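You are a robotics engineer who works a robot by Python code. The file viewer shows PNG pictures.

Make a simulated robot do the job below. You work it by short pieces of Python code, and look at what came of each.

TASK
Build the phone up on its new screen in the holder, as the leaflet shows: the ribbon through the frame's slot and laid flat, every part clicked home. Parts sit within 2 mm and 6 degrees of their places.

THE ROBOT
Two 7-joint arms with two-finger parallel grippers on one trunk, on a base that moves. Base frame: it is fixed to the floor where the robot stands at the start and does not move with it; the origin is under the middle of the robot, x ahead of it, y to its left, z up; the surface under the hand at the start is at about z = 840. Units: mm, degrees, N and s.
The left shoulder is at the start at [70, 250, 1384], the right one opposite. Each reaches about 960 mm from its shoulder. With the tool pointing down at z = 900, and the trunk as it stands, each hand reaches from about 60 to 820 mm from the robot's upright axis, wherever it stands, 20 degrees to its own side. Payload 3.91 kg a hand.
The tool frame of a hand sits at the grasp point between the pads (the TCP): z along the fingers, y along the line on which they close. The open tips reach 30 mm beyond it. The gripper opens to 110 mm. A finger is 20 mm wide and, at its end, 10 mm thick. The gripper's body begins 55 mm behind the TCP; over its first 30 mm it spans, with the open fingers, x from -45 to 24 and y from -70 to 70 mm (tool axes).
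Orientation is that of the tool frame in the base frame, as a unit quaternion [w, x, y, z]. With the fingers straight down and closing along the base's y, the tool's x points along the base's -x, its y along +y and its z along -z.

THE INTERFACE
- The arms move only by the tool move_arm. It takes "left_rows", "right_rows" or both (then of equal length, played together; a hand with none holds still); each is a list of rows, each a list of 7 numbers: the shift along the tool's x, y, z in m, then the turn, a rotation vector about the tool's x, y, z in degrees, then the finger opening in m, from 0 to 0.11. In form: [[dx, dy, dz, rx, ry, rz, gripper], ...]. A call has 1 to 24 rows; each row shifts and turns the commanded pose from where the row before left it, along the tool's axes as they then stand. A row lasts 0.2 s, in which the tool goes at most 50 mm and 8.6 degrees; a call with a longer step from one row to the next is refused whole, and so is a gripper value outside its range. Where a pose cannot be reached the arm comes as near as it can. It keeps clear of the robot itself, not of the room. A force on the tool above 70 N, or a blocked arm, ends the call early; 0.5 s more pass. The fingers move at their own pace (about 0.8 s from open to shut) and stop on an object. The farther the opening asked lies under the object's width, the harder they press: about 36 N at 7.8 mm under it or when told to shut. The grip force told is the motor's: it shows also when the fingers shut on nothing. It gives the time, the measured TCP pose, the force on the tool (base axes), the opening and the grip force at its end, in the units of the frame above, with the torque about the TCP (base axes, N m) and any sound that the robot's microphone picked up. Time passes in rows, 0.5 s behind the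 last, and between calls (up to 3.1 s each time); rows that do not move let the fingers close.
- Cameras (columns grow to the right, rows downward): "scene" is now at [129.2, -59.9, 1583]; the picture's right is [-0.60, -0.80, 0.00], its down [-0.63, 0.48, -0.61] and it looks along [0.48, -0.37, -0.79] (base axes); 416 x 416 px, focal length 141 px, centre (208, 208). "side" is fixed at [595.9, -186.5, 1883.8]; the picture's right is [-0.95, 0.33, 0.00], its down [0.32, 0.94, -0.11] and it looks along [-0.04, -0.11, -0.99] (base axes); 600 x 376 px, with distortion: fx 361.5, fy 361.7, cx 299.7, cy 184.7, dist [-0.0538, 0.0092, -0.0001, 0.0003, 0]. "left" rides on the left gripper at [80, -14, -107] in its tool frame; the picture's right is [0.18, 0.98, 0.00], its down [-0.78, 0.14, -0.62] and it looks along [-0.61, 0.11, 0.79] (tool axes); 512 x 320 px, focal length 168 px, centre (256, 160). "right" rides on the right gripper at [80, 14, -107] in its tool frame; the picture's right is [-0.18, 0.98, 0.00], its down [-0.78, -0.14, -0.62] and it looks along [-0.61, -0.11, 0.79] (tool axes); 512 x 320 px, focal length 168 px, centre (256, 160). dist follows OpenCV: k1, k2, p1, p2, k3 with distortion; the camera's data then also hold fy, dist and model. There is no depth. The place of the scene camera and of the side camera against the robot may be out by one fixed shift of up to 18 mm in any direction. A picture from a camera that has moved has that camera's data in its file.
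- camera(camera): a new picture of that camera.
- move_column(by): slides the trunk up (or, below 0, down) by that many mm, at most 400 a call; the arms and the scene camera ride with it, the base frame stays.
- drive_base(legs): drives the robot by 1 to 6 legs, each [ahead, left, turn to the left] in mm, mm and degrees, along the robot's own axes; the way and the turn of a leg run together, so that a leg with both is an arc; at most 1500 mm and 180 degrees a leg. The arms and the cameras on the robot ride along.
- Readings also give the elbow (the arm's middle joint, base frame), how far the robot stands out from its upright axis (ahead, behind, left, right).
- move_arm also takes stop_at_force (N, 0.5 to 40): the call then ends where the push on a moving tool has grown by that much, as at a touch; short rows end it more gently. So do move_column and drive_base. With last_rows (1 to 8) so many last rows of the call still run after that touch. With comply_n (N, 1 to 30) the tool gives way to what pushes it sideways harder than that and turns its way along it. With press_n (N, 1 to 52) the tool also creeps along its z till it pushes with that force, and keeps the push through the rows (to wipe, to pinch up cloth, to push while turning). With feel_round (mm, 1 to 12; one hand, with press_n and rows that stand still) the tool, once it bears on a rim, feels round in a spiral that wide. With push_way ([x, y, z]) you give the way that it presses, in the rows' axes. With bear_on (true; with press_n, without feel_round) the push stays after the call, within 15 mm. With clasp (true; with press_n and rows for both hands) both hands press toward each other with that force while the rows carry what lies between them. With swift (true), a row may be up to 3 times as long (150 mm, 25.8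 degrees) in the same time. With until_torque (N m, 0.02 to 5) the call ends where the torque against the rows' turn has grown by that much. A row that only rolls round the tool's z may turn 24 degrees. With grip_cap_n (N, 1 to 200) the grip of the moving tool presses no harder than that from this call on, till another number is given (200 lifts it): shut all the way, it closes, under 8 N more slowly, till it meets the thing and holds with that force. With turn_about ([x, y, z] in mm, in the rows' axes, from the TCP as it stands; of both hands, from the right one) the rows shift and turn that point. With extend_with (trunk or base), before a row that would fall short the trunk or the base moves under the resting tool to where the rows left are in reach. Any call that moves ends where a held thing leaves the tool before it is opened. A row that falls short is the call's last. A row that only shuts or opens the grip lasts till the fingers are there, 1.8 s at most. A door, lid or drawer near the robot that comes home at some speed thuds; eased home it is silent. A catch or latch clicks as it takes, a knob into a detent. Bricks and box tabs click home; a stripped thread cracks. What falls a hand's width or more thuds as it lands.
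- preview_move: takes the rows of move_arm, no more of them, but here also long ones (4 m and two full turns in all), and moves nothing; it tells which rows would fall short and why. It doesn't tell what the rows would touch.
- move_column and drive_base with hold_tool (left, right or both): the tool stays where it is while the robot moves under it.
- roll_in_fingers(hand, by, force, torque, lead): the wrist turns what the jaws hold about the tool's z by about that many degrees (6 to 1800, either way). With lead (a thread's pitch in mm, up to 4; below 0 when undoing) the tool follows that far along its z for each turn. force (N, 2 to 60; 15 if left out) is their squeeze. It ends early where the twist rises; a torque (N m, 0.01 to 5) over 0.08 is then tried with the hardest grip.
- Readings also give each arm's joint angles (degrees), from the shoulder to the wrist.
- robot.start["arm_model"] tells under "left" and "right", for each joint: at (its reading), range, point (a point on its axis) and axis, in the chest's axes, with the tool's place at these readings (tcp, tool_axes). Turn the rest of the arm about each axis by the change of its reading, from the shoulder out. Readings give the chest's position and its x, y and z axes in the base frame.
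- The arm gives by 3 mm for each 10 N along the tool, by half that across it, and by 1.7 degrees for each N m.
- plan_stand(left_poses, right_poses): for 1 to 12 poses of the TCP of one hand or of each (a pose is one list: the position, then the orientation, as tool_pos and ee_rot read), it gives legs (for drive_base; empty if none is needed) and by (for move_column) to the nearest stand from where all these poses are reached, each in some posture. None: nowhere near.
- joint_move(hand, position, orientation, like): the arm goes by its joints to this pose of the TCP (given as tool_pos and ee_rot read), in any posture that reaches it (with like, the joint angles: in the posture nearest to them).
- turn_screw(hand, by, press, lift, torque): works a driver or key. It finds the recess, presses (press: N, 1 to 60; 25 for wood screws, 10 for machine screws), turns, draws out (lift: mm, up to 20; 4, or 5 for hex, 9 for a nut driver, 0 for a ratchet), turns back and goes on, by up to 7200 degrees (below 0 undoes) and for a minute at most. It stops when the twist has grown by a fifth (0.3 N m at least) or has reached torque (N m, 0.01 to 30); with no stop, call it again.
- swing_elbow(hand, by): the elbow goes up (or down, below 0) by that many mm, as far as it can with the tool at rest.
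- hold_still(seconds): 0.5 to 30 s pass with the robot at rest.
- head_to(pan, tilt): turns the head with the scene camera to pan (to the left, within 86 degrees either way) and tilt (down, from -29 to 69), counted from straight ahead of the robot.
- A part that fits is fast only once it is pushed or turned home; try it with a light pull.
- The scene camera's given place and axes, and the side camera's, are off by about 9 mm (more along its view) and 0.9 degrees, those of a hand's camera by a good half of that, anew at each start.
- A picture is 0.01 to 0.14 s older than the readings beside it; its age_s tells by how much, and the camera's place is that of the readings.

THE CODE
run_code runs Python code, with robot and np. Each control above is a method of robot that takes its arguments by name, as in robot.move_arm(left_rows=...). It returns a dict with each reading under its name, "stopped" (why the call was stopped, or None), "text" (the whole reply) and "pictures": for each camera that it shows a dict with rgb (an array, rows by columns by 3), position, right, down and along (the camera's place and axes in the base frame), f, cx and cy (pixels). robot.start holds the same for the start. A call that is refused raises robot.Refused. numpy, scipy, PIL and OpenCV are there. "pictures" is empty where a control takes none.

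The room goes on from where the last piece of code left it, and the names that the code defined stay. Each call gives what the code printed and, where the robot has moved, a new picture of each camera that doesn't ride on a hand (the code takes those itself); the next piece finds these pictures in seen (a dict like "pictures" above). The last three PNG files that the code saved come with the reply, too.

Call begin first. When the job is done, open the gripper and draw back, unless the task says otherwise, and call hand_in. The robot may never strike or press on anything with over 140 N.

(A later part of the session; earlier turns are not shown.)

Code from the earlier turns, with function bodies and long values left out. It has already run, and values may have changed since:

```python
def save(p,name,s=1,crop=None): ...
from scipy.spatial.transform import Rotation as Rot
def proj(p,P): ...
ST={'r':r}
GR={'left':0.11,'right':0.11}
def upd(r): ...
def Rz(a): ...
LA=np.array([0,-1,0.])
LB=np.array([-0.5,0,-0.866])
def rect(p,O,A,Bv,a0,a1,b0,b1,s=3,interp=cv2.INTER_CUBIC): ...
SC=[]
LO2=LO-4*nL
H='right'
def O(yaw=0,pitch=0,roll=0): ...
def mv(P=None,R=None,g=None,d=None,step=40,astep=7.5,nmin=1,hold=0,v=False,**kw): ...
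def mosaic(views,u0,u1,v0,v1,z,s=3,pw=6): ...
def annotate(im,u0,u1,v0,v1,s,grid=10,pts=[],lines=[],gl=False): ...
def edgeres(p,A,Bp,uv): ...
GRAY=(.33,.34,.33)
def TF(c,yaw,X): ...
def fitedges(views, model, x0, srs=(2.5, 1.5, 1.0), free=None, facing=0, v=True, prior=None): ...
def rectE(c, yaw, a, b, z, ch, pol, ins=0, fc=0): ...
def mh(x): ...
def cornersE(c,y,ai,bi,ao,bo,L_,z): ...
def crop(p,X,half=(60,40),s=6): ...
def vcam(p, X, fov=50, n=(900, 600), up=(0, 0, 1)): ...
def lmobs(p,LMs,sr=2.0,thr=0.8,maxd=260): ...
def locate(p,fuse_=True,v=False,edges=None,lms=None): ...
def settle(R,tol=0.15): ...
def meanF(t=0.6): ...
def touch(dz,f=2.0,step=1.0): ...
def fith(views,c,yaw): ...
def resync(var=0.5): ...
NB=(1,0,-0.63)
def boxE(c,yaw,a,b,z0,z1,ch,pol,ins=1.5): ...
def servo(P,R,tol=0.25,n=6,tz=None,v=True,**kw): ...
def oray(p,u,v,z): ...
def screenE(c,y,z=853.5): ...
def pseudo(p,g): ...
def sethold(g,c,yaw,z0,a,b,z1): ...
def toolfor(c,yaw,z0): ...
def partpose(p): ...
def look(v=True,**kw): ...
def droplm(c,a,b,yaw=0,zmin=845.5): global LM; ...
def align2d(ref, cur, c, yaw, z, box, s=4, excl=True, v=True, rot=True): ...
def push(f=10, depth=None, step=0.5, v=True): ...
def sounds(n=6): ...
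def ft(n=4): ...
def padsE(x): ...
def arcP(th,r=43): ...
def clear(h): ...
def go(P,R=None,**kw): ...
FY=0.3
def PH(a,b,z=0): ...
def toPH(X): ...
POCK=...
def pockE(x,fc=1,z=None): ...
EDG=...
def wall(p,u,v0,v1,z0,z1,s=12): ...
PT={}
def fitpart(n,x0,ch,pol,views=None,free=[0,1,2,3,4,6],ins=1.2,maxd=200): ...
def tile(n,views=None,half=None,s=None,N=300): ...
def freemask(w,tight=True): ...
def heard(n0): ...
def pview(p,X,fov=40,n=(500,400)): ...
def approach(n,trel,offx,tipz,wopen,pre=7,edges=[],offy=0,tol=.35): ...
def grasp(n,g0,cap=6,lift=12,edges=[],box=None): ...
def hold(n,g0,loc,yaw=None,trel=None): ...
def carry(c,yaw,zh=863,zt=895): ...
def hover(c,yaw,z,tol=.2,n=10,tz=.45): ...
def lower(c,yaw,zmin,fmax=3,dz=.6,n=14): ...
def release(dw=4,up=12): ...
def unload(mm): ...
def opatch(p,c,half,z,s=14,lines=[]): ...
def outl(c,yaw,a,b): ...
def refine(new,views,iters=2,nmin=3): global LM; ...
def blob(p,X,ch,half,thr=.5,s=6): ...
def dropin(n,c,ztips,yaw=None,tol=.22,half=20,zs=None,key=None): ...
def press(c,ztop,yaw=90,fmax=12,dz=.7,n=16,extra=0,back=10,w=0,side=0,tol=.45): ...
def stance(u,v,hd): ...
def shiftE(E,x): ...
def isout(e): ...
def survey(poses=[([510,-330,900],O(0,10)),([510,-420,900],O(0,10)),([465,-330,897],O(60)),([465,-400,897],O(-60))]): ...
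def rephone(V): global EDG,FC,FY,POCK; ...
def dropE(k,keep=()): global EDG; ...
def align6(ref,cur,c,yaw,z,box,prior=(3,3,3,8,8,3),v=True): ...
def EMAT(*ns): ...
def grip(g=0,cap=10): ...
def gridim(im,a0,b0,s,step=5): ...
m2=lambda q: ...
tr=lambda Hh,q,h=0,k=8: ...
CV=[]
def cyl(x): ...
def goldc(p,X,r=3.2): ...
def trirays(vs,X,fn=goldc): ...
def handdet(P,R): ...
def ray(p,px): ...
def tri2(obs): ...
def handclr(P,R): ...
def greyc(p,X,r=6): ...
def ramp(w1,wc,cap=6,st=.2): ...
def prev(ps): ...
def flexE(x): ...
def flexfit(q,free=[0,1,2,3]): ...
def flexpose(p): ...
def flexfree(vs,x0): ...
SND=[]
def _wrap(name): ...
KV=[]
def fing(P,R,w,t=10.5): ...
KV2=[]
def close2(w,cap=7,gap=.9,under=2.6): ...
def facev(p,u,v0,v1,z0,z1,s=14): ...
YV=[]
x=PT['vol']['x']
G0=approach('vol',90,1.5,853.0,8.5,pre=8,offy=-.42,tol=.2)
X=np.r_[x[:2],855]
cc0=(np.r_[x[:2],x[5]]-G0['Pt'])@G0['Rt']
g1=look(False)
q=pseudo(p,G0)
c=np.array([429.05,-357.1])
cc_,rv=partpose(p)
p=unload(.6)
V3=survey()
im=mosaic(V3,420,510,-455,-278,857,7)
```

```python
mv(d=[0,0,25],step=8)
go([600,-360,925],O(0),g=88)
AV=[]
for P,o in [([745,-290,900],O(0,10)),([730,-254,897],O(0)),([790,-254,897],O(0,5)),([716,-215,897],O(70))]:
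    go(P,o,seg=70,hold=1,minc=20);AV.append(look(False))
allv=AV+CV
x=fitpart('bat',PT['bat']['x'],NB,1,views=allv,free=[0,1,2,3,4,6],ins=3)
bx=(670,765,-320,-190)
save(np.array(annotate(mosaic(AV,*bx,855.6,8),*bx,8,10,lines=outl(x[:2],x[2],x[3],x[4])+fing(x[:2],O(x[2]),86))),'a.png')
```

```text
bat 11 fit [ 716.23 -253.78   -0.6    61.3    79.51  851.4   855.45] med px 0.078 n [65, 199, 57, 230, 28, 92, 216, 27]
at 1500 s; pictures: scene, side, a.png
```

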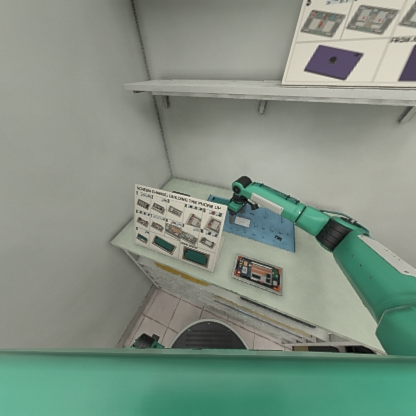

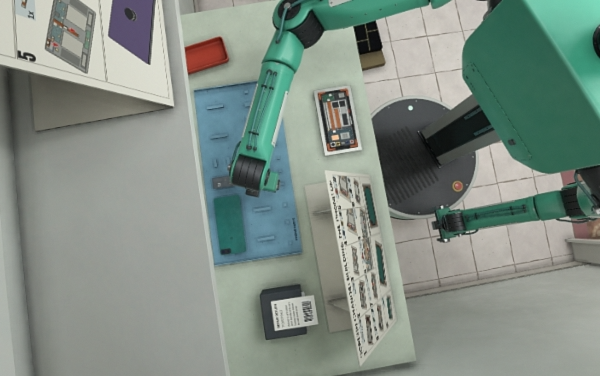

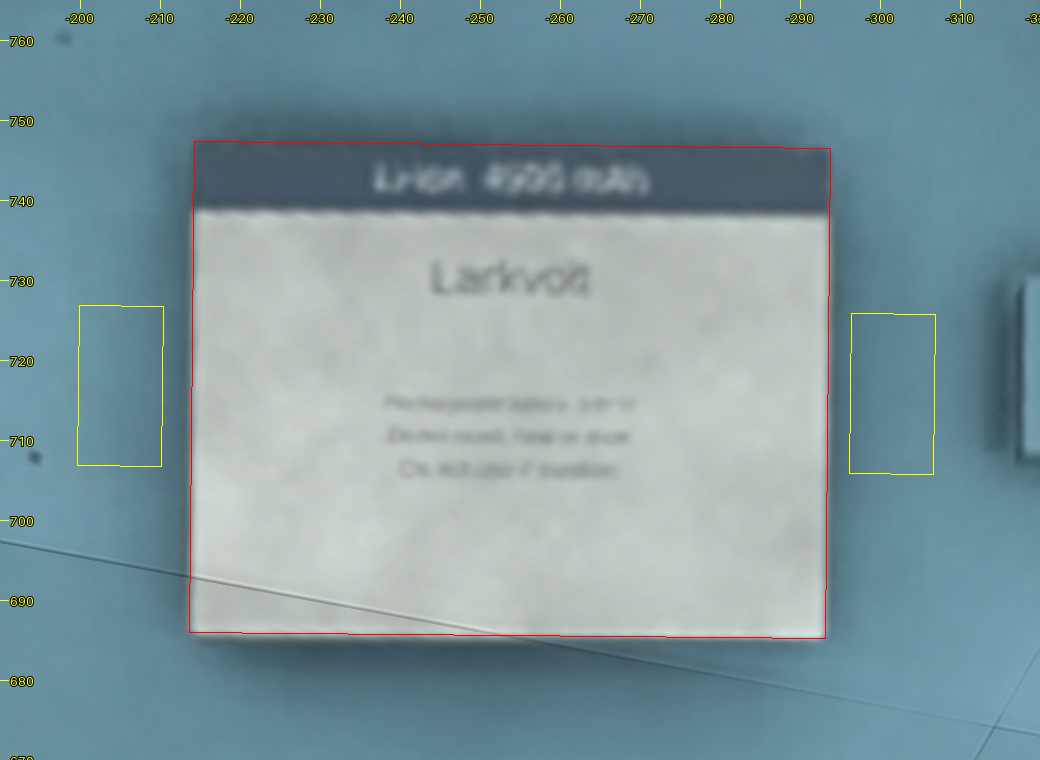

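```python
BE=rectE(x[:2],x[2],x[3],x[4],x[6],NB,1,3)[0:1]+rectE(x[:2],x[2],x[3],x[4],x[5],NB,1,3)[2:3]
G0=approach('bat',0,0,852.9,86,pre=8,offy=0,tol=.3)
print(G0['Pt'],G0['Praw'],ft(3))
X=np.r_[x[:2],x[6]]
r=close2(79.5,cap=18,gap=1.3,under=5);g1=look(False)
droplm(x[:2],x[3],x[4],x[2])
mv(d=[0,0,12],step=2,hold=1,v=True);p=look(False);q=pseudo(p,G0)
save(np.hstack([pview(a,X,115) for a in (G0,pseudo(g1,G0),q)]),'a.png')
c_,y_=align2d(G0,q,x[:2],x[2],x[6],(-30,30,-36,36))
x6=align6(G0,q,x[:2],x[2],x[6],(-30,30,-36,36))
print((np.r_[x[:2],x[5]]-g1['Pt'])@g1['Rt'],(np.r_[c_,x[5]]-G0['Pt'])@G0['Rt'],y_,ft(3))
```

```text
servo n 8 err [-0.89  0.67  0.2 ] ang [-0.19 -0.48  0.32] sd [0.08 0.07 0.11]
[ 715.33 -253.83  883.1 ] [ 715.99 -254.08  882.9 ] (array([ 0.14, -0.08,  0.36]), array([-0.01, -0.  ,  0.  ]))
stage 81.7 0.1
grip 79.0 17.4
P [ 715.4  -254.06  894.92] F [ 0.29  0.05 -0.4 ] w 79.0 gf 17.2
align shift [ 0.19  0.58 -0.23] rms 4.4 n 17534
6dof [ 2.42 -0.1  -3.58  0.64 -2.22  0.28] sd [0.15 0.05 0.23 0.13 0.16 0.09]
[-0.82  0.56 31.7 ] [-0.83  0.78 31.7 ] -0.8252292909436953 (array([ 0.04, -0.03, -0.68]), array([ 0.02, -0.03,  0.  ]))
at 1519 s; pictures: scene, side, a.png
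```

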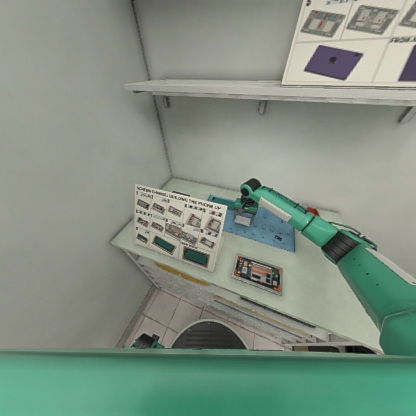

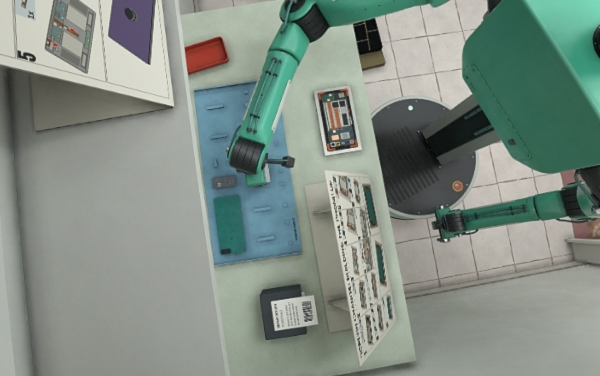

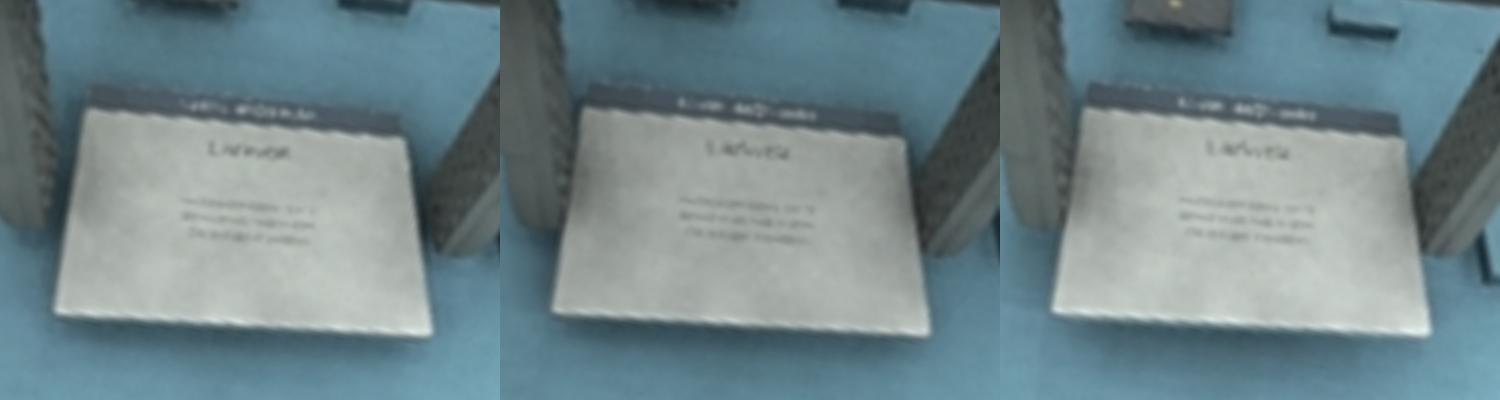

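```python
def batE(x):
    M=Rz(x[2])@Rot.from_euler('xy',[x[4],x[3]],degrees=True).as_matrix();o=np.array([x[0],x[1],x[5]])
    A=rectE([0,0],0,61.3,79.5,0,GRAY,1,3);E=[(np.array([22.4,-36,0]),np.array([22.4,36,0]),GRAY,1,0)]
    E+=[(np.array([20,39.75,0]),np.array([12,39.75,0]),NB,1,0),(np.array([-13,39.75,0]),np.array([-28,39.75,0]),NB,1,0),(np.array([-28,-39.75,0]),np.array([-13,-39.75,0]),NB,1,0),(np.array([12,-39.75,0]),np.array([20,-39.75,0]),NB,1,0)]
    E+=[(np.array([-30.65,36,-4.05]),np.array([-30.65,-36,-4.05]),NB,1,0)]
    return [(o+M@e[0],o+M@e[1],*e[2:]) for e in E]
def nomask(q): q=dict(q);q['mask']=np.ones_like(q['mask']);return q
b0=fitedges([nomask(G0)],batE,[716.23,-253.78,-.6,0,0,855.45],srs=(1.5,1.),free=[0,1,2,3])
b1=fitedges([nomask(q)],batE,[716.23,-253.78,-.6,0,0,855.45],srs=(1.5,1.),free=[0,1,2,3])
hold('bat',G0,np.array([-0.83,0.75,31.7]),yaw=-0.8);c=np.array(POCK['bat'][:2]);print(c,POCK['bat'],toPH(c))
mv(d=[0,0,25],step=5)
p=carry(c,FY,zh=864);cc_,rv=partpose(p);print(cc_,rv,p['sd'])
q=pseudo(p,G0);c_,y_=align2d(G0,q,x[:2],x[2],x[6],(-30,28,-36,36))
save(opatch(p,c,48,cc_[2]+4.05,8,outl(cc_[:2],rv[2],61.3,79.5)),'b.png');save(p['rgb'],'c.png')
```

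```text
fit [ 717.01 -253.6    -0.57    2.44    0.    855.45] med px 0.065 n [35, 4, 7, 7, 4, 36]
fit [ 717.11 -253.28   -0.68    2.15    0.    855.45] med px 0.064 n [36, 4, 7, 7, 4, 36]
[ 462.28 -383.1 ] (np.float64(462.28013976489837), np.float64(-383.1038290703951), np.float64(62.87294264527116), np.float64(80.65473255564467)) [ -3.12 -16.11]
servo n 1 err [ 0.15 -0.02  0.08] ang [-0.07  0.21  0.04] sd [0.18 0.11 0.08]
[ 462.34 -383.18  864.07] [-0.09  0.16  0.4 ] [0.18 0.11 0.08]
align shift [ 0.19  0.92 -0.34] rms 8.8 n 16954
at 1528 s; pictures: scene, side, b.png, c.png
```

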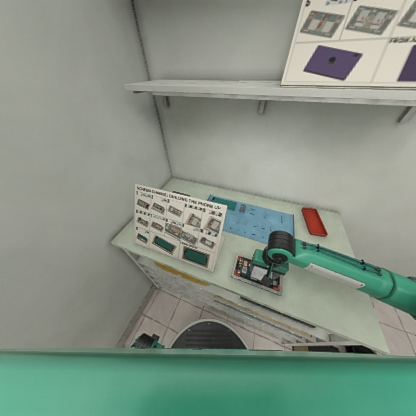

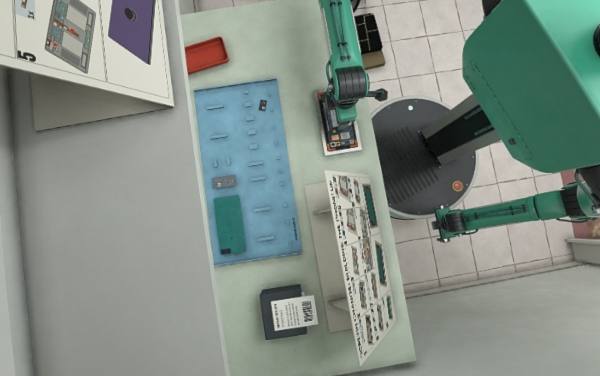

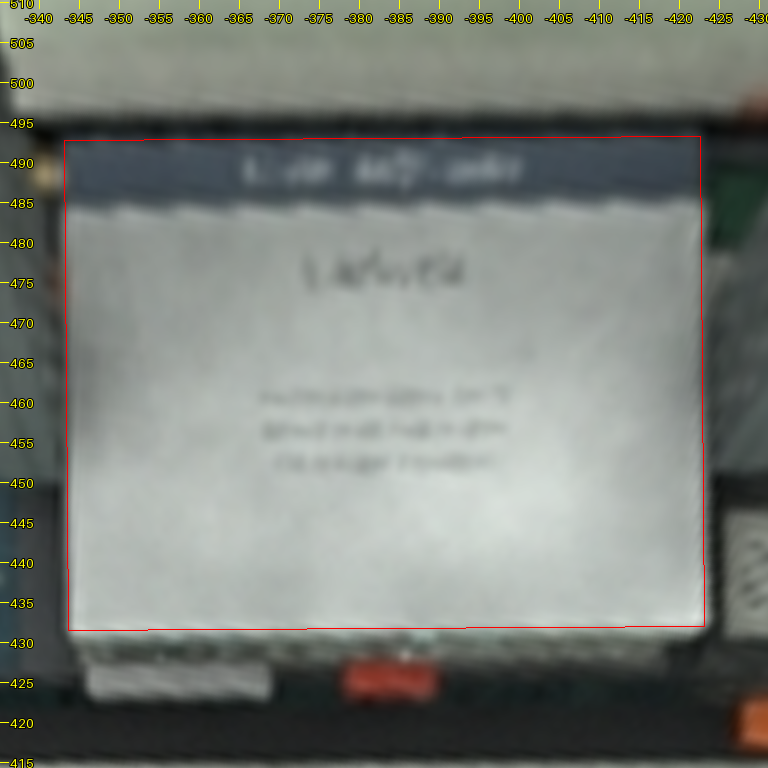

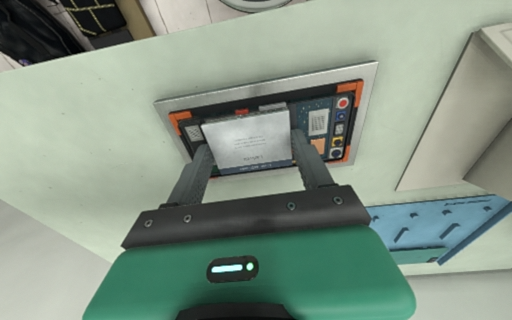

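```python
c=np.array(POCK['bat'][:2])+[.15,0]
p=hover(c,FY,861.6,tol=.25,n=6)
p=lower(c,FY,858.9,fmax=1.5,dz=.7,n=6);cc_,rv=partpose(p);print(cc_-[*c,0],rv,'tips',p['Pt'][2]-30)
if abs(cc_[:2]-c).max()>.3 or abs(rv[2]-FY)>.3:
    p=hover(c,FY,858.95,tol=.25,n=6);cc_,rv=partpose(p);print(cc_-[*c,0],rv,'tips',p['Pt'][2]-30)
print(ft(3),SND[-1])
```

```text
servo n 6 err [0.12 0.17 0.62] ang [-0.19  0.2   0.04] sd [0.14 0.11 0.08]
part [ 462.49 -383.06  862.21] [-0.22  0.11  0.42]
  [ -0.32   0.47 861.26] F [ 0.14  0.03 -0.47]
  [ -0.09  -0.03 860.24] F [-0.05 -0.02 -0.56]
  [ -0.06  -0.01 860.26] F [-0.07 -0.15 -0.54]
  [ -0.21  -0.46 859.32] F [-0.13  0.18 -0.62]
  [  0.45  -0.12 858.3 ] F [ 0.2   0.02 -0.83]
[  0.45  -0.12 858.3 ] [-0.12  0.13  0.5 ] tips 859.9973201090778
servo n 3 err [-0.07 -0.18  0.39] ang [-0.06  0.09 -0.07] sd [0.13 0.11 0.08]
part [ 462.31 -383.33  859.34] [-0.08  0.08  0.48]
[ -0.12  -0.23 859.34] [-0.08  0.08  0.48] tips 861.0399624078573
(array([ 0.05, -0.18, -0.77]), array([0.01, 0.01, 0.01])) (1468.5, 'move_arm', 'heard: snap')
at 1541 s; pictures: scene, side
```

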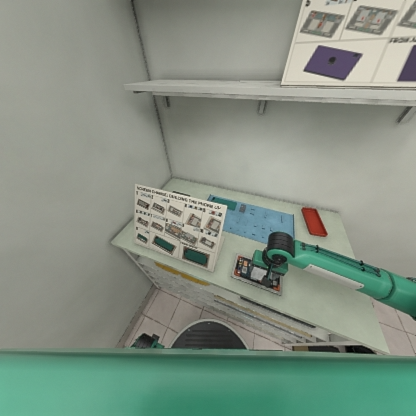

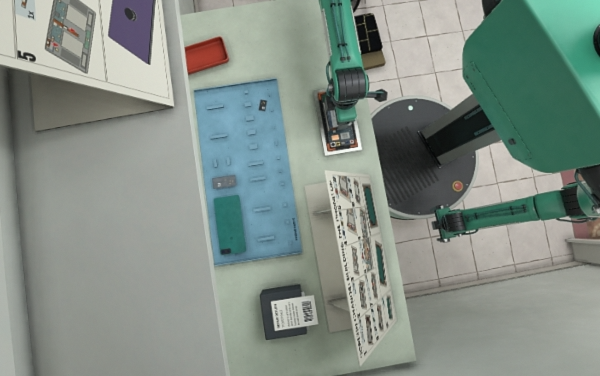

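```python
p0=release(dw=4.5,up=14);dropE('bat');EDG=[e for e in EDG if isout(e) or not (abs(toPH(((e[0]+e[1])/2)[:2])[1]+16)<42)];print(len(EDG))
p=look()
vs=[p]
for P,o in [([510,-383,900],O(0,10)),([465,-345,900],O(60))]:
    go(P,o,g=20,hold=1);vs.append(look())
bb=fitedges(vs,batE,[c[0],c[1],FY,0,0,860.2],srs=(1.5,1.));print(toPH(bb[:2]))
save(np.hstack([opatch(q,c,48,860.2,6,outl(c,FY,61.3,79.5)) for q in vs[1:]]),'b.png');print(SND[-1])
```

```text
20
loc [ 461.   -383.21  904.68] d [ 0.39  0.42 -0.35 -0.04  0.    0.03] sd [0.14 0.12 0.09] lm 0 edges 10 med 0.25
loc [ 510.07 -384.14  901.34] d [-0.23 -0.74  0.71 -0.    0.07  0.02] sd [0.12 0.11 0.08] lm 0 edges 11 med 0.17
loc [ 465.04 -345.47  899.27] d [-0.2  -0.14  0.07  0.01  0.01 -0.03] sd [0.15 0.1  0.13] lm 0 edges 10 med 0.19
fit [ 462.68 -382.99   -0.22    2.29    0.2   860.04] med px 0.101 n [97, 2, 17, 21, 9, 86]
[ -2.73 -16.  ]
(1468.5, 'move_arm', 'heard: snap')
at 1549 s; pictures: scene, side, b.png
```

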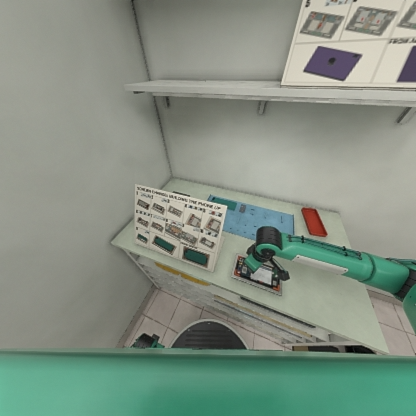

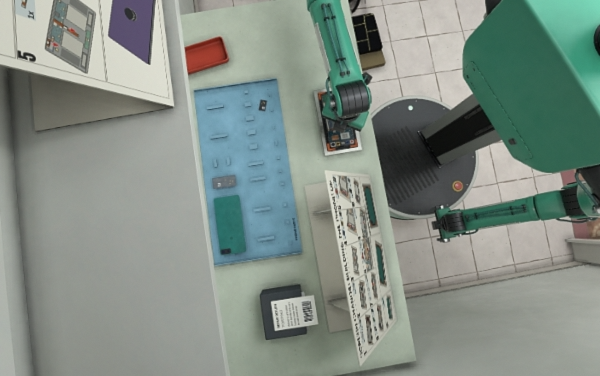

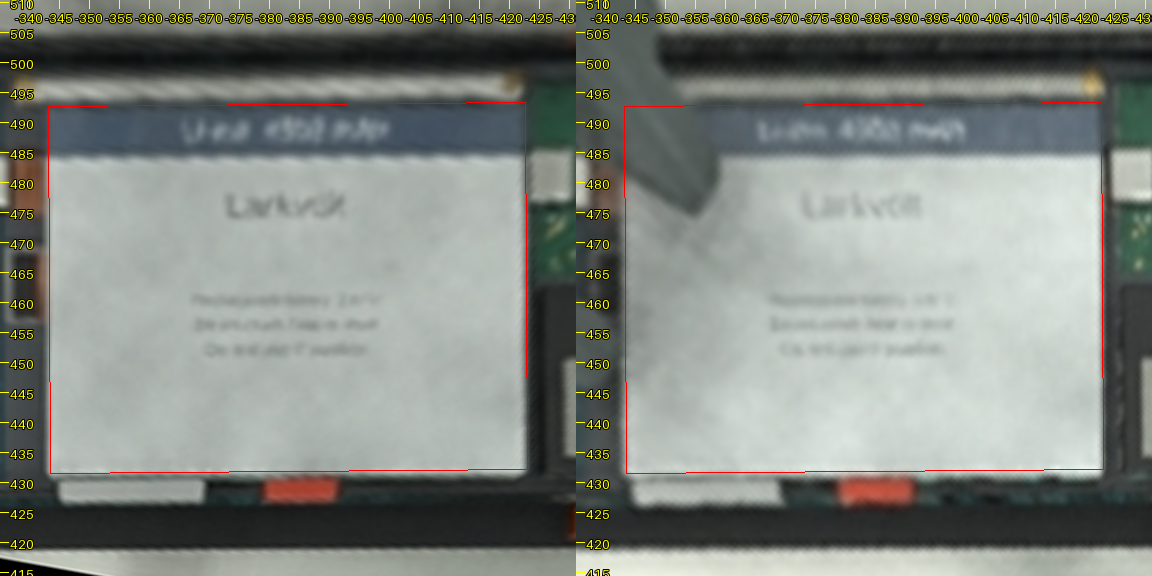

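```python
p=press(c,860.2,yaw=0,fmax=14);print(SND[-2:])
```

```text
tip z 861.23 dxy [-0.41 -0.27] F [ 0.11 -0.18 -0.16] []
  tip z 860.40 dxy [-0.23 -0.7 ] F [-0.08  0.35 -0.08] []
SOUND 1557.3 heard: snap
  tip z 860.28 dxy [ 0.03 -0.13] F [-0.69 -0.46  2.02] ['heard: snap']
heard ['heard: snap']
[(1468.5, 'move_arm', 'heard: snap'), (1557.3, 'move_arm', 'heard: snap')]
at 1559 s; pictures: scene, side
```

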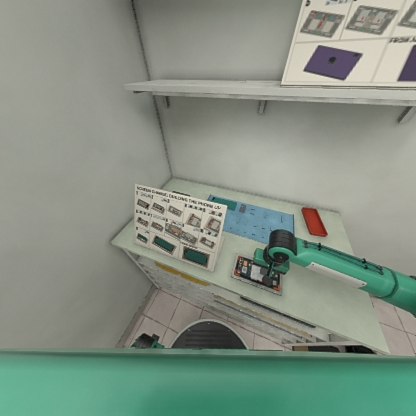

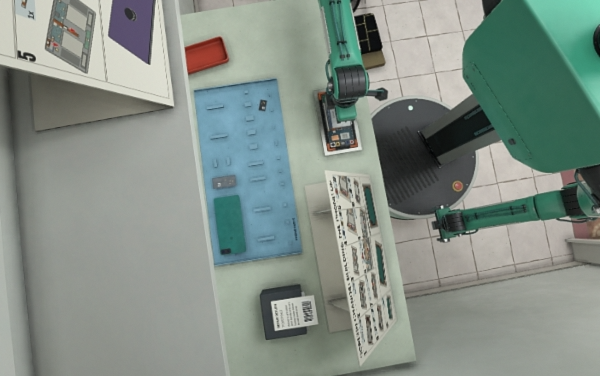

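```python
p=press(PH(13.0,-69.0)[:2],858.0,yaw=0,fmax=5,n=7,tol=.35)
mv(d=[0,0,6],step=6)
p=press(PH(17.2,52.0)[:2],857.8,yaw=0,fmax=5,n=7)
print(SND[-2:])
```

```text
tip z 857.95 dxy [-0.64  0.91] F [ 0.33 -0.32  1.4 ] []
  tip z 857.90 dxy [-0.71  0.92] F [ 0.7  -0.76  1.64] []
  tip z 857.61 dxy [-0.68  0.85] F [0.27 0.27 4.8 ] []
  tip z 857.53 dxy [-0.75  0.93] F [ 0.46 -1.25  5.18] []
heard []
  tip z 857.62 dxy [ 0.58 -0.27] F [ 0.13 -0.14  0.08] []
  tip z 857.15 dxy [ 0.58 -0.37] F [0.07 0.49 0.75] []
  tip z 857.01 dxy [ 0.61 -0.4 ] F [0.24 0.68 2.14] []
  tip z 856.77 dxy [ 0.68 -0.37] F [0.24 0.63 4.6 ] []
  tip z 856.79 dxy [ 0.64 -0.4 ] F [0.26 0.2  4.68] []
  tip z 856.67 dxy [ 0.67 -0.4 ] F [0.14 0.29 7.48] []
heard []
[(1468.5, 'move_arm', 'heard: snap'), (1557.3, 'move_arm', 'heard: snap')]
at 1581 s; pictures: scene, side
```

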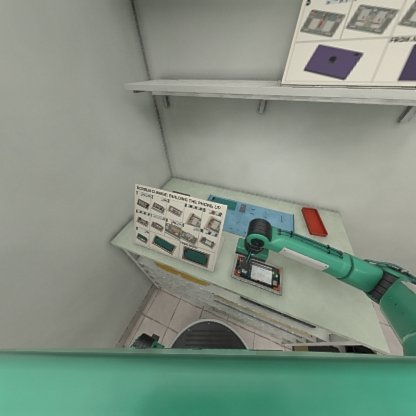

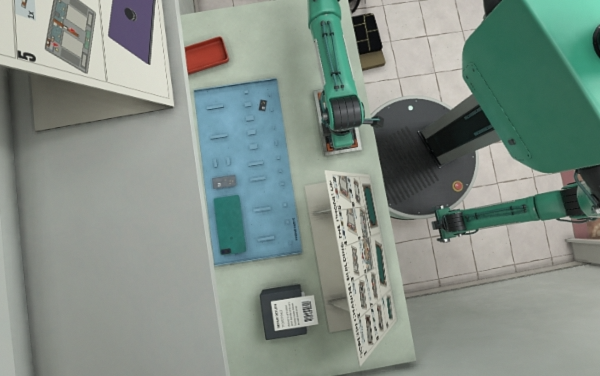

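```python
mv(d=[0,0,15],step=8)
V4=survey()
im=mosaic(V4,420,510,-455,-278,857,7)
save(np.array(annotate(im,420,510,-455,-278,7,10,lines=outl(POCK['sub'][:2],FY,*POCK['sub'][2:])+outl(POCK['main'][:2],FY,*POCK['main'][2:]))),'a.png')
save(np.hstack([rect(SC[i],LO2,LA,LB,325,415,115,209,7) for i in (10,27)]),'b.png')
save(np.hstack([rect(SC[i],LO2,LA,LB,0,140,205,305,4.5) for i in (21,22)]),'c.png')
```

```text
at 1592 s; pictures: scene, side, a.png, b.png, c.png
```

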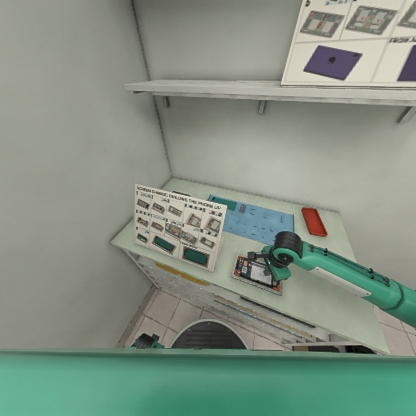

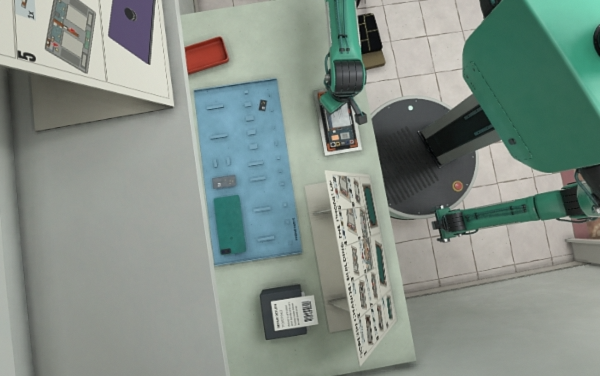

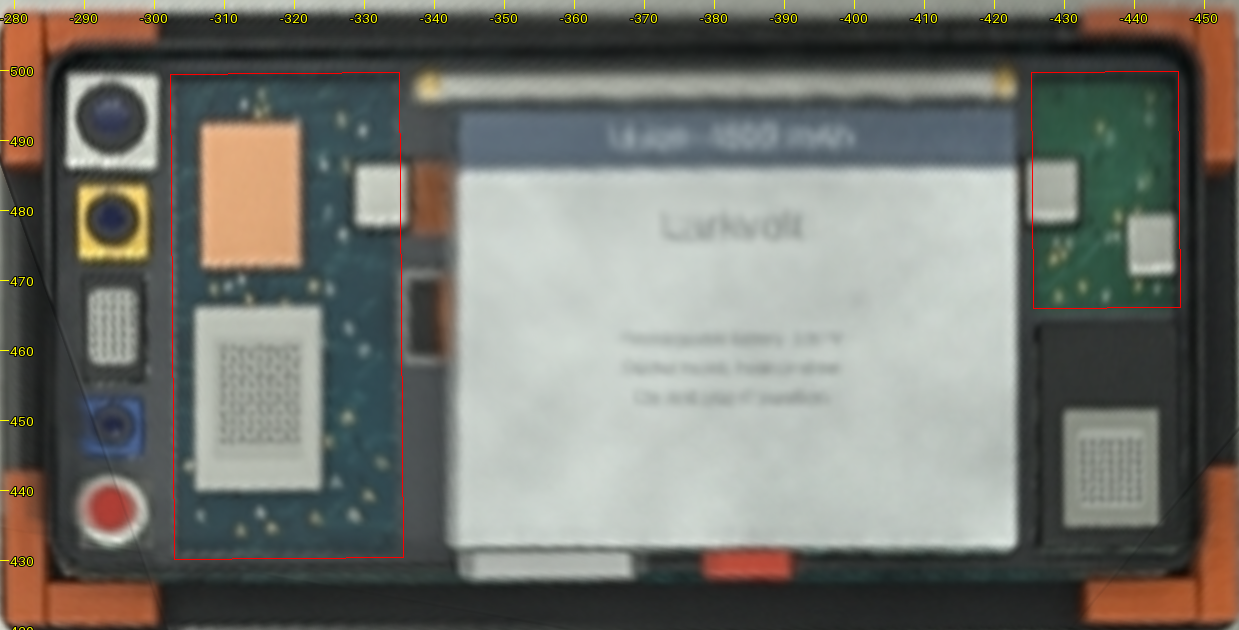

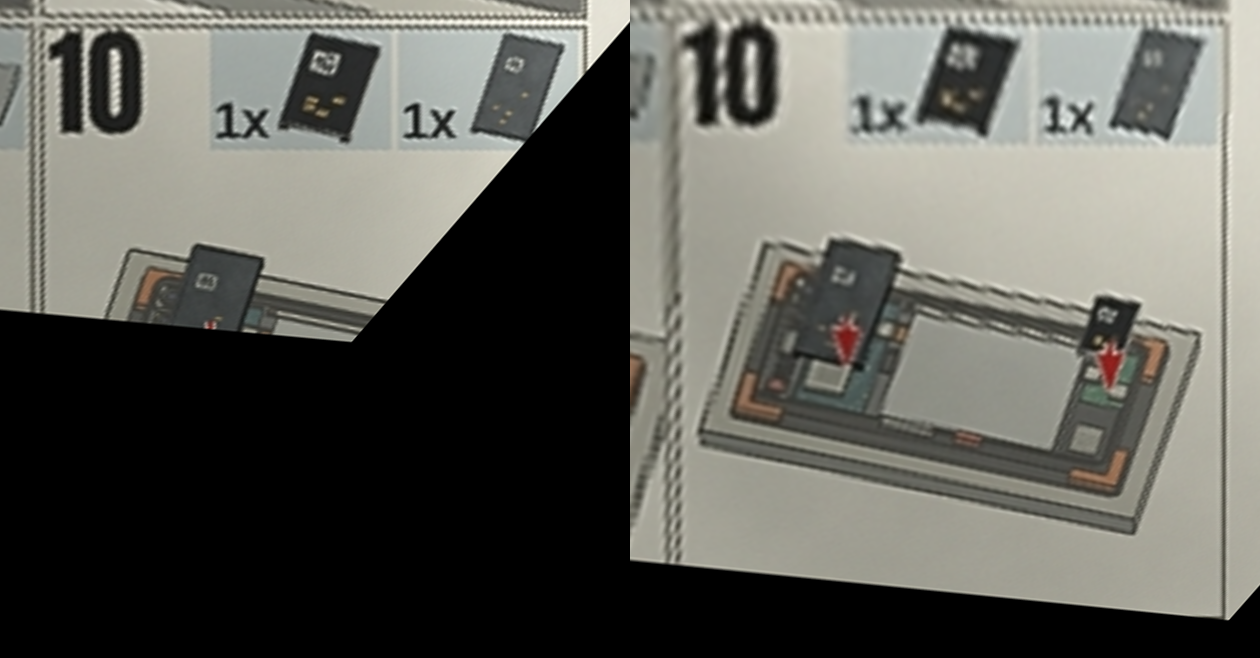

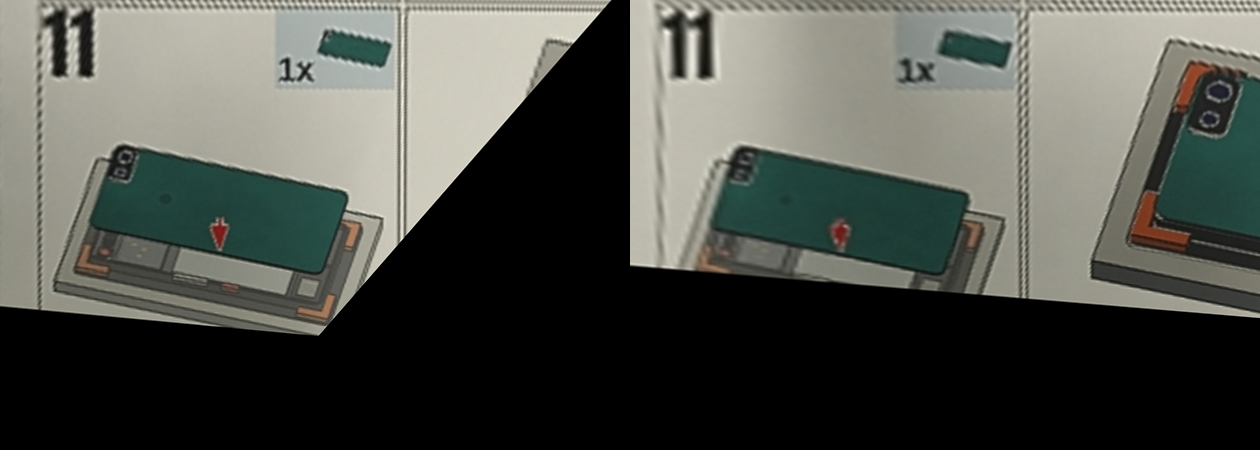

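```python
SV=KV+KV2+YV
X=np.array([676.66,-445.35,846.5])
ok=[q for q in SV if (lambda u:(u>25).all() and u[0]<490 and u[1]<300 and freemask(q['w'])[int(u[1]),int(u[0])])(proj(q,np.array([X]))[0])]
xq=fitedges(ok,lambda x:rectE(x[:2],70.8,x[2],x[3],x[4],GRAY,1,1),[676.3,-437.4,8,8,847.3],srs=(1.5,1.,1.))
xs=fitedges(ok,lambda x:rectE(x[:2],x[2],x[3],x[4],x[5],GRAY,-1,4,1)+rectE(x[:2],x[2],x[3],x[4],x[6],GRAY,-1,4,-1),[676.6,-445.3,70.7,32.8,20,xq[4],xq[4]-.7],srs=(1.5,1.,1.),free=[0,1,2,3,4,6])
ims=[vcam(q,X,45,(400,300),up=(0,0,1))[0] for q in ok[:6]]
save(np.vstack([np.hstack(ims[:3]),np.hstack(ims[3:6])]),'a.png')
```

```text
fit [ 675.58 -437.27    7.79    7.95  847.57] med px 0.077 n [16, 18, 20, 18]
fit [ 676.56 -445.27   70.84   32.54   19.43  847.57  846.27] med px 0.071 n [31, 0, 25, 114, 15, 113, 22, 0]
at 1592 s; pictures: a.png
```

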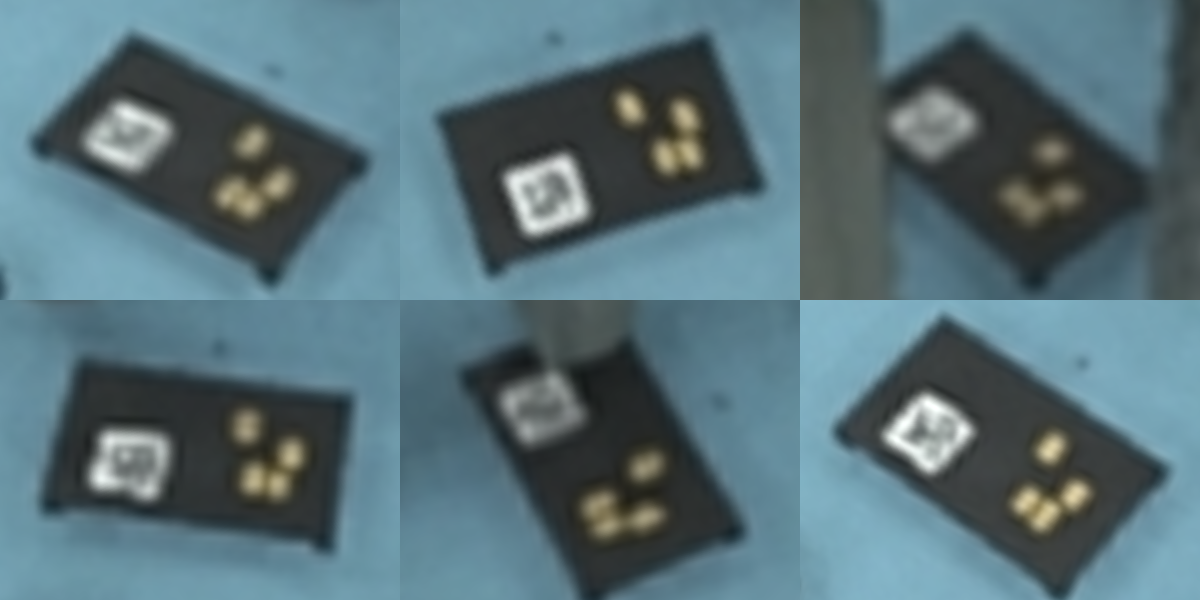

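```python
PT['subc']['x']=np.array([676.58,-445.29,70.82,32.7,19.7,844.4,847.55]);x=PT['subc']['x']
droplm(x[:2],x[3],x[4],x[2])
QE=rectE(xq[:2],70.8,xq[2],xq[3],xq[4],GRAY,1,1)
mv(d=[0,0,15],step=8)
go([600,-440,915],O(-19),g=37.5)
G0=approach('subc',-90,0,845.3,37.5,pre=10,offy=-.1,tol=.25,edges=QE)
print(G0['Pt'],G0['Praw'],ft(3))
X=np.r_[x[:2],x[6]]
cc0=(np.r_[x[:2],x[5]]-G0['Pt'])@G0['Rt'];print(cc0)
r=close2(32.7,cap=8,gap=1.2,under=2.8);g1=look(False)
mv(d=[0,0,12],step=2,hold=1,v=True);p=look(False);q=pseudo(p,G0)
save(np.hstack([pview(a,X,55) for a in (G0,pseudo(g1,G0),q)]),'a.png')
c_,y_=align2d(G0,q,x[:2],x[2],x[6],(-14,14,-8.5,8.5))
print((np.r_[x[:2],x[5]]-g1['Pt'])@g1['Rt'],(np.r_[c_,x[5]]-G0['Pt'])@G0['Rt'],y_)
```

```text
servo n 0 err [ 0.14 -0.19  0.12] ang [0.02 0.23 0.13] sd [0.12 0.1  0.23]
[ 676.52 -446.06  875.42] [ 675.71 -446.64  875.3 ] (array([0.05, 0.19, 0.08]), array([-0.03, -0.03, -0.01]))
[ 0.06  0.83 31.02]
stage 35.2 0.0
grip 32.8 6.5
P [ 676.67 -445.97  887.56] F [ 0.04  0.31 -0.1 ] w 32.8 gf 7.1
align shift [ 1.   -0.63  1.64] rms 9.8 n 1971
[ 0.3   0.59 31.15] [-1.09  0.55 31.02] 72.45969131090983
at 1605 s; pictures: scene, side, a.png
```

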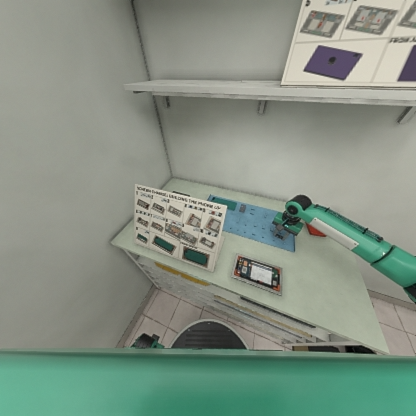

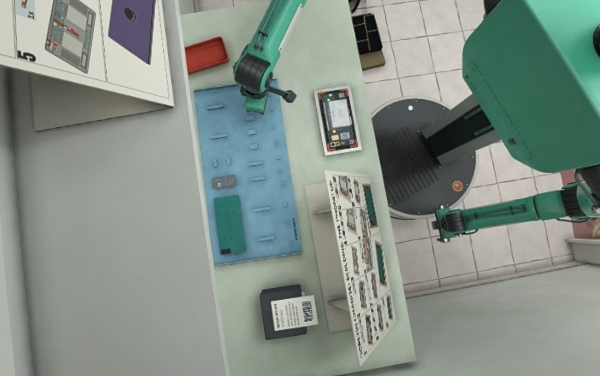

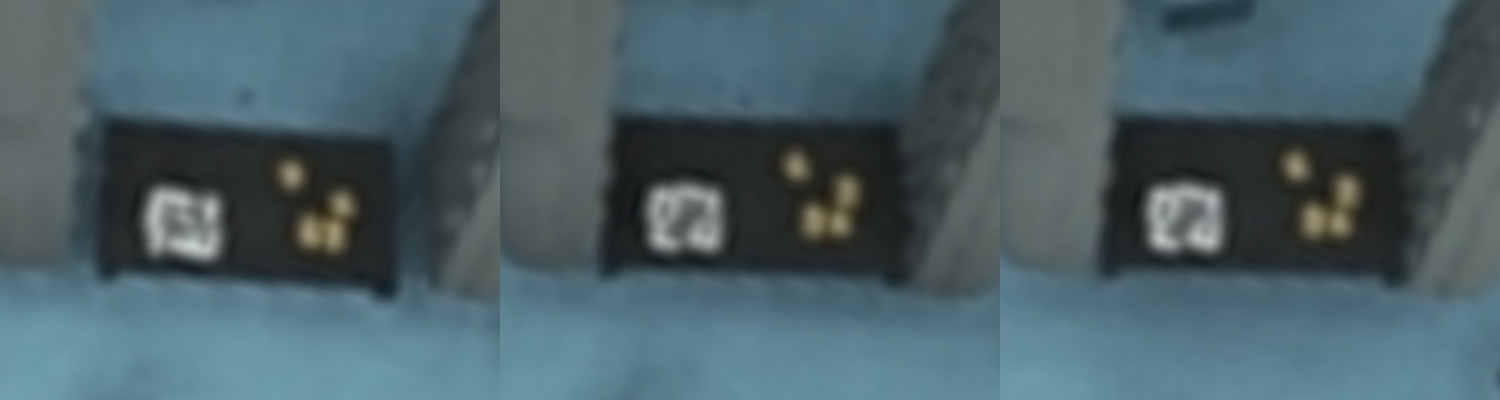

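```python
x6=align6(G0,q,x[:2],x[2],x[6],(-15,15,-11,11))
x6=align6(G0,q,x[:2],x[2],x[6],(-15,15,-11,11),prior=(.3,.3,3,8,8,.2))
M=Rot.from_euler('xyz',x6[3:],degrees=True).as_matrix()
for a,b in[(16,10),(16,-10),(-16,10),(-16,-10)]:
    v_=Rz(x[2])@[a,b,0];print(a,b,x6[:3]+M@v_-v_)
```

```text
6dof [-0.04 -0.07  1.9  -4.63  0.81  0.26] sd [0.15 0.09 0.27 0.45 0.26 0.25]
6dof [-0.01 -0.1   1.84 -4.9   0.84  0.1 ] sd [0.12 0.07 0.22 0.31 0.24 0.16]
16 10 [-0.07 -0.17  0.34]
16 -10 [-0.05 -0.12  0.62]
-16 10 [ 0.02 -0.08  3.07]
-16 -10 [ 0.04 -0.02  3.35]
at 1605 s; pictures: none, as the robot has not moved
```

```python
mv([*G0['Pt'][:2],876.2],step=2,stop_at_force=2,hold=1);p=look(False);print(p['Pt'])
GR[H]=.0372;r=upd(robot.move_arm(right_rows=[[0,0,0,0,0,0,GR[H]]]*3));p=look(False)
c_,y_=align2d(G0,p,x[:2],x[2],x[6],(-14,14,-8.5,8.5))
Xold=x.copy();PT['subc']['x']=np.r_[c_,y_,x[3:]];x=PT['subc']['x']
Rg=O(x[2]-90);Pg=np.array([x[0],x[1],875.1])-Rg@[0,.6,0]
G0=servo(Pg,Rg,.25,6,tz=.3)
c_,y_=align2d(p,G0,x[:2],x[2],x[6],(-14,14,-8.5,8.5))
print((np.r_[x[:2],x[5]]-G0['Pt'])@G0['Rt'])
GR[H]=.0298
r=upd(robot.move_arm(right_rows=[[0,0,0,0,0,0,GR[H]]]*5,grip_cap_n=4));print(r['right_gripper_width'],r['right_grasp_force'])
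g1=look(False);q=pseudo(g1,G0)
x6=align6(G0,q,x[:2],x[2],x[6],(-15,15,-11,11),prior=(.5,.5,3,8,8,.5))
X=np.r_[x[:2],x[6]]
save(np.hstack([pview(a,X,55) for a in (G0,q)]),'a.png')
```

```text
[ 676.65 -446.58  876.65]
align shift [-0.02 -1.03 -0.45] rms 9.6 n 1995
servo n 5 err [ 0.02 -0.19 -0.08] ang [ 0.24  0.1  -0.14] sd [0.13 0.12 0.24]
align shift [ 0.13 -0.   -0.64] rms 10.5 n 1995
[-0.03  0.63 30.62]
32.8 4.5
6dof [ 0.09 -0.04  0.49 -0.77  0.03  0.2 ] sd [0.14 0.09 0.26 0.38 0.22 0.2 ]
at 1612 s; pictures: scene, side, a.png
```

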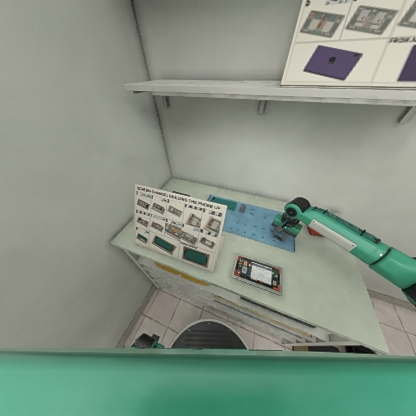

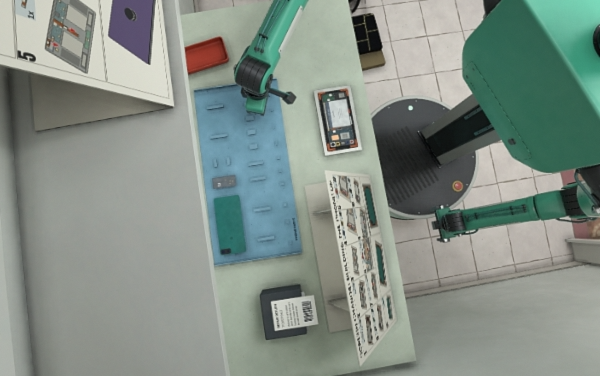

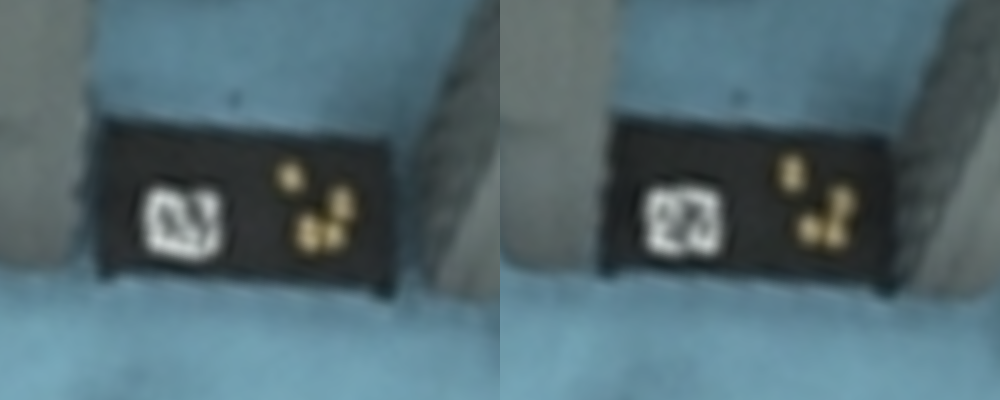

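```python
r=upd(robot.move_arm(right_rows=[[0,0,0,0,0,0,GR[H]]]*2,grip_cap_n=6.5));print(r['right_gripper_width'],r['right_grasp_force'])
mv(d=[0,0,12],step=2,hold=1);p=look(False);q=pseudo(p,G0)
x6=align6(G0,q,x[:2],x[2],x[6],(-15,15,-11,11),prior=(.5,.5,3,8,8,.5))
xe=fitedges([nomask(G0)],lambda y:rectE(y[:2],y[2],32.54,19.43,847.57,GRAY,-1,4,1)[1::2]+rectE(y[:2],y[2],32.54,19.43,846.27,GRAY,-1,4,-1)[1::2]+rectE(y[:2],y[2],32.8,19.43,847.2,GRAY,-1,3)[0::2],x[:3],srs=(1.5,1.))
print('edges in G0',(np.r_[xe[:2],x[5]]-G0['Pt'])@G0['Rt'],xe[2],np.degrees(np.arctan2(-G0['Rt'][1,0],-G0['Rt'][0,0]))+90)
loc=(np.r_[x[:2],x[5]]+x6[:3]-G0['Pt'])@G0['Rt'];print(loc)
hold('subc',G0,loc,trel=-90)
c=np.array(POCK['sub'][:2]);print(c)
mv(d=[0,0,25],step=6)
go([600,-440,920],O(-60),step=25,seg=60)
go([484,-436,912],O(-89.5),step=25,seg=60,minc=25);print(ST['r']['right_joint angles'],clear(H))
P,R=toolfor(c,FY,864);go(P,R,step=6,hold=1);p=servo(P,R,.4,4,tz=.8);cc_,rv=partpose(p);print(cc_,rv)
save(opatch(p,c,25,cc_[2]+3.15,12,outl(cc_[:2],rv[2],32.7,19.6)),'b.png');save(p['rgb'],'c.png')
```

```text
32.8 4.2
6dof [-0.07  0.07  0.77 -0.6  -1.16  0.53] sd [0.15 0.09 0.27 0.38 0.25 0.2 ]
fit [ 676.5  -446.27   69.91] med px 0.073 n [0, 12, 12, 0, 2, 6]
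edges in G0 [ 0.04  0.66 30.62] 69.91410207494702 70.22348612076817
[ 0.06  0.68 29.85]
[ 482.86 -435.99]
[20.5, 58.3, -43.4, 132.7, 55.8, -96.9, 167.8] {'fore': np.float64(204.57752337483953), 'upper': np.float64(447.62000992037224), 'hand': np.float64(129.42472552680422), 'wall': np.float64(1083.2681214894521), 'table': np.float64(166.4000000000001)}
servo n 3 err [-0.17 -0.38  0.29] ang [ 0.14 -0.04 -0.19] sd [0.09 0.17 0.12]
[ 482.74 -436.34  864.29] [ 0.07 -0.09  0.29]
at 1623 s; pictures: scene, side, b.png, c.png
```

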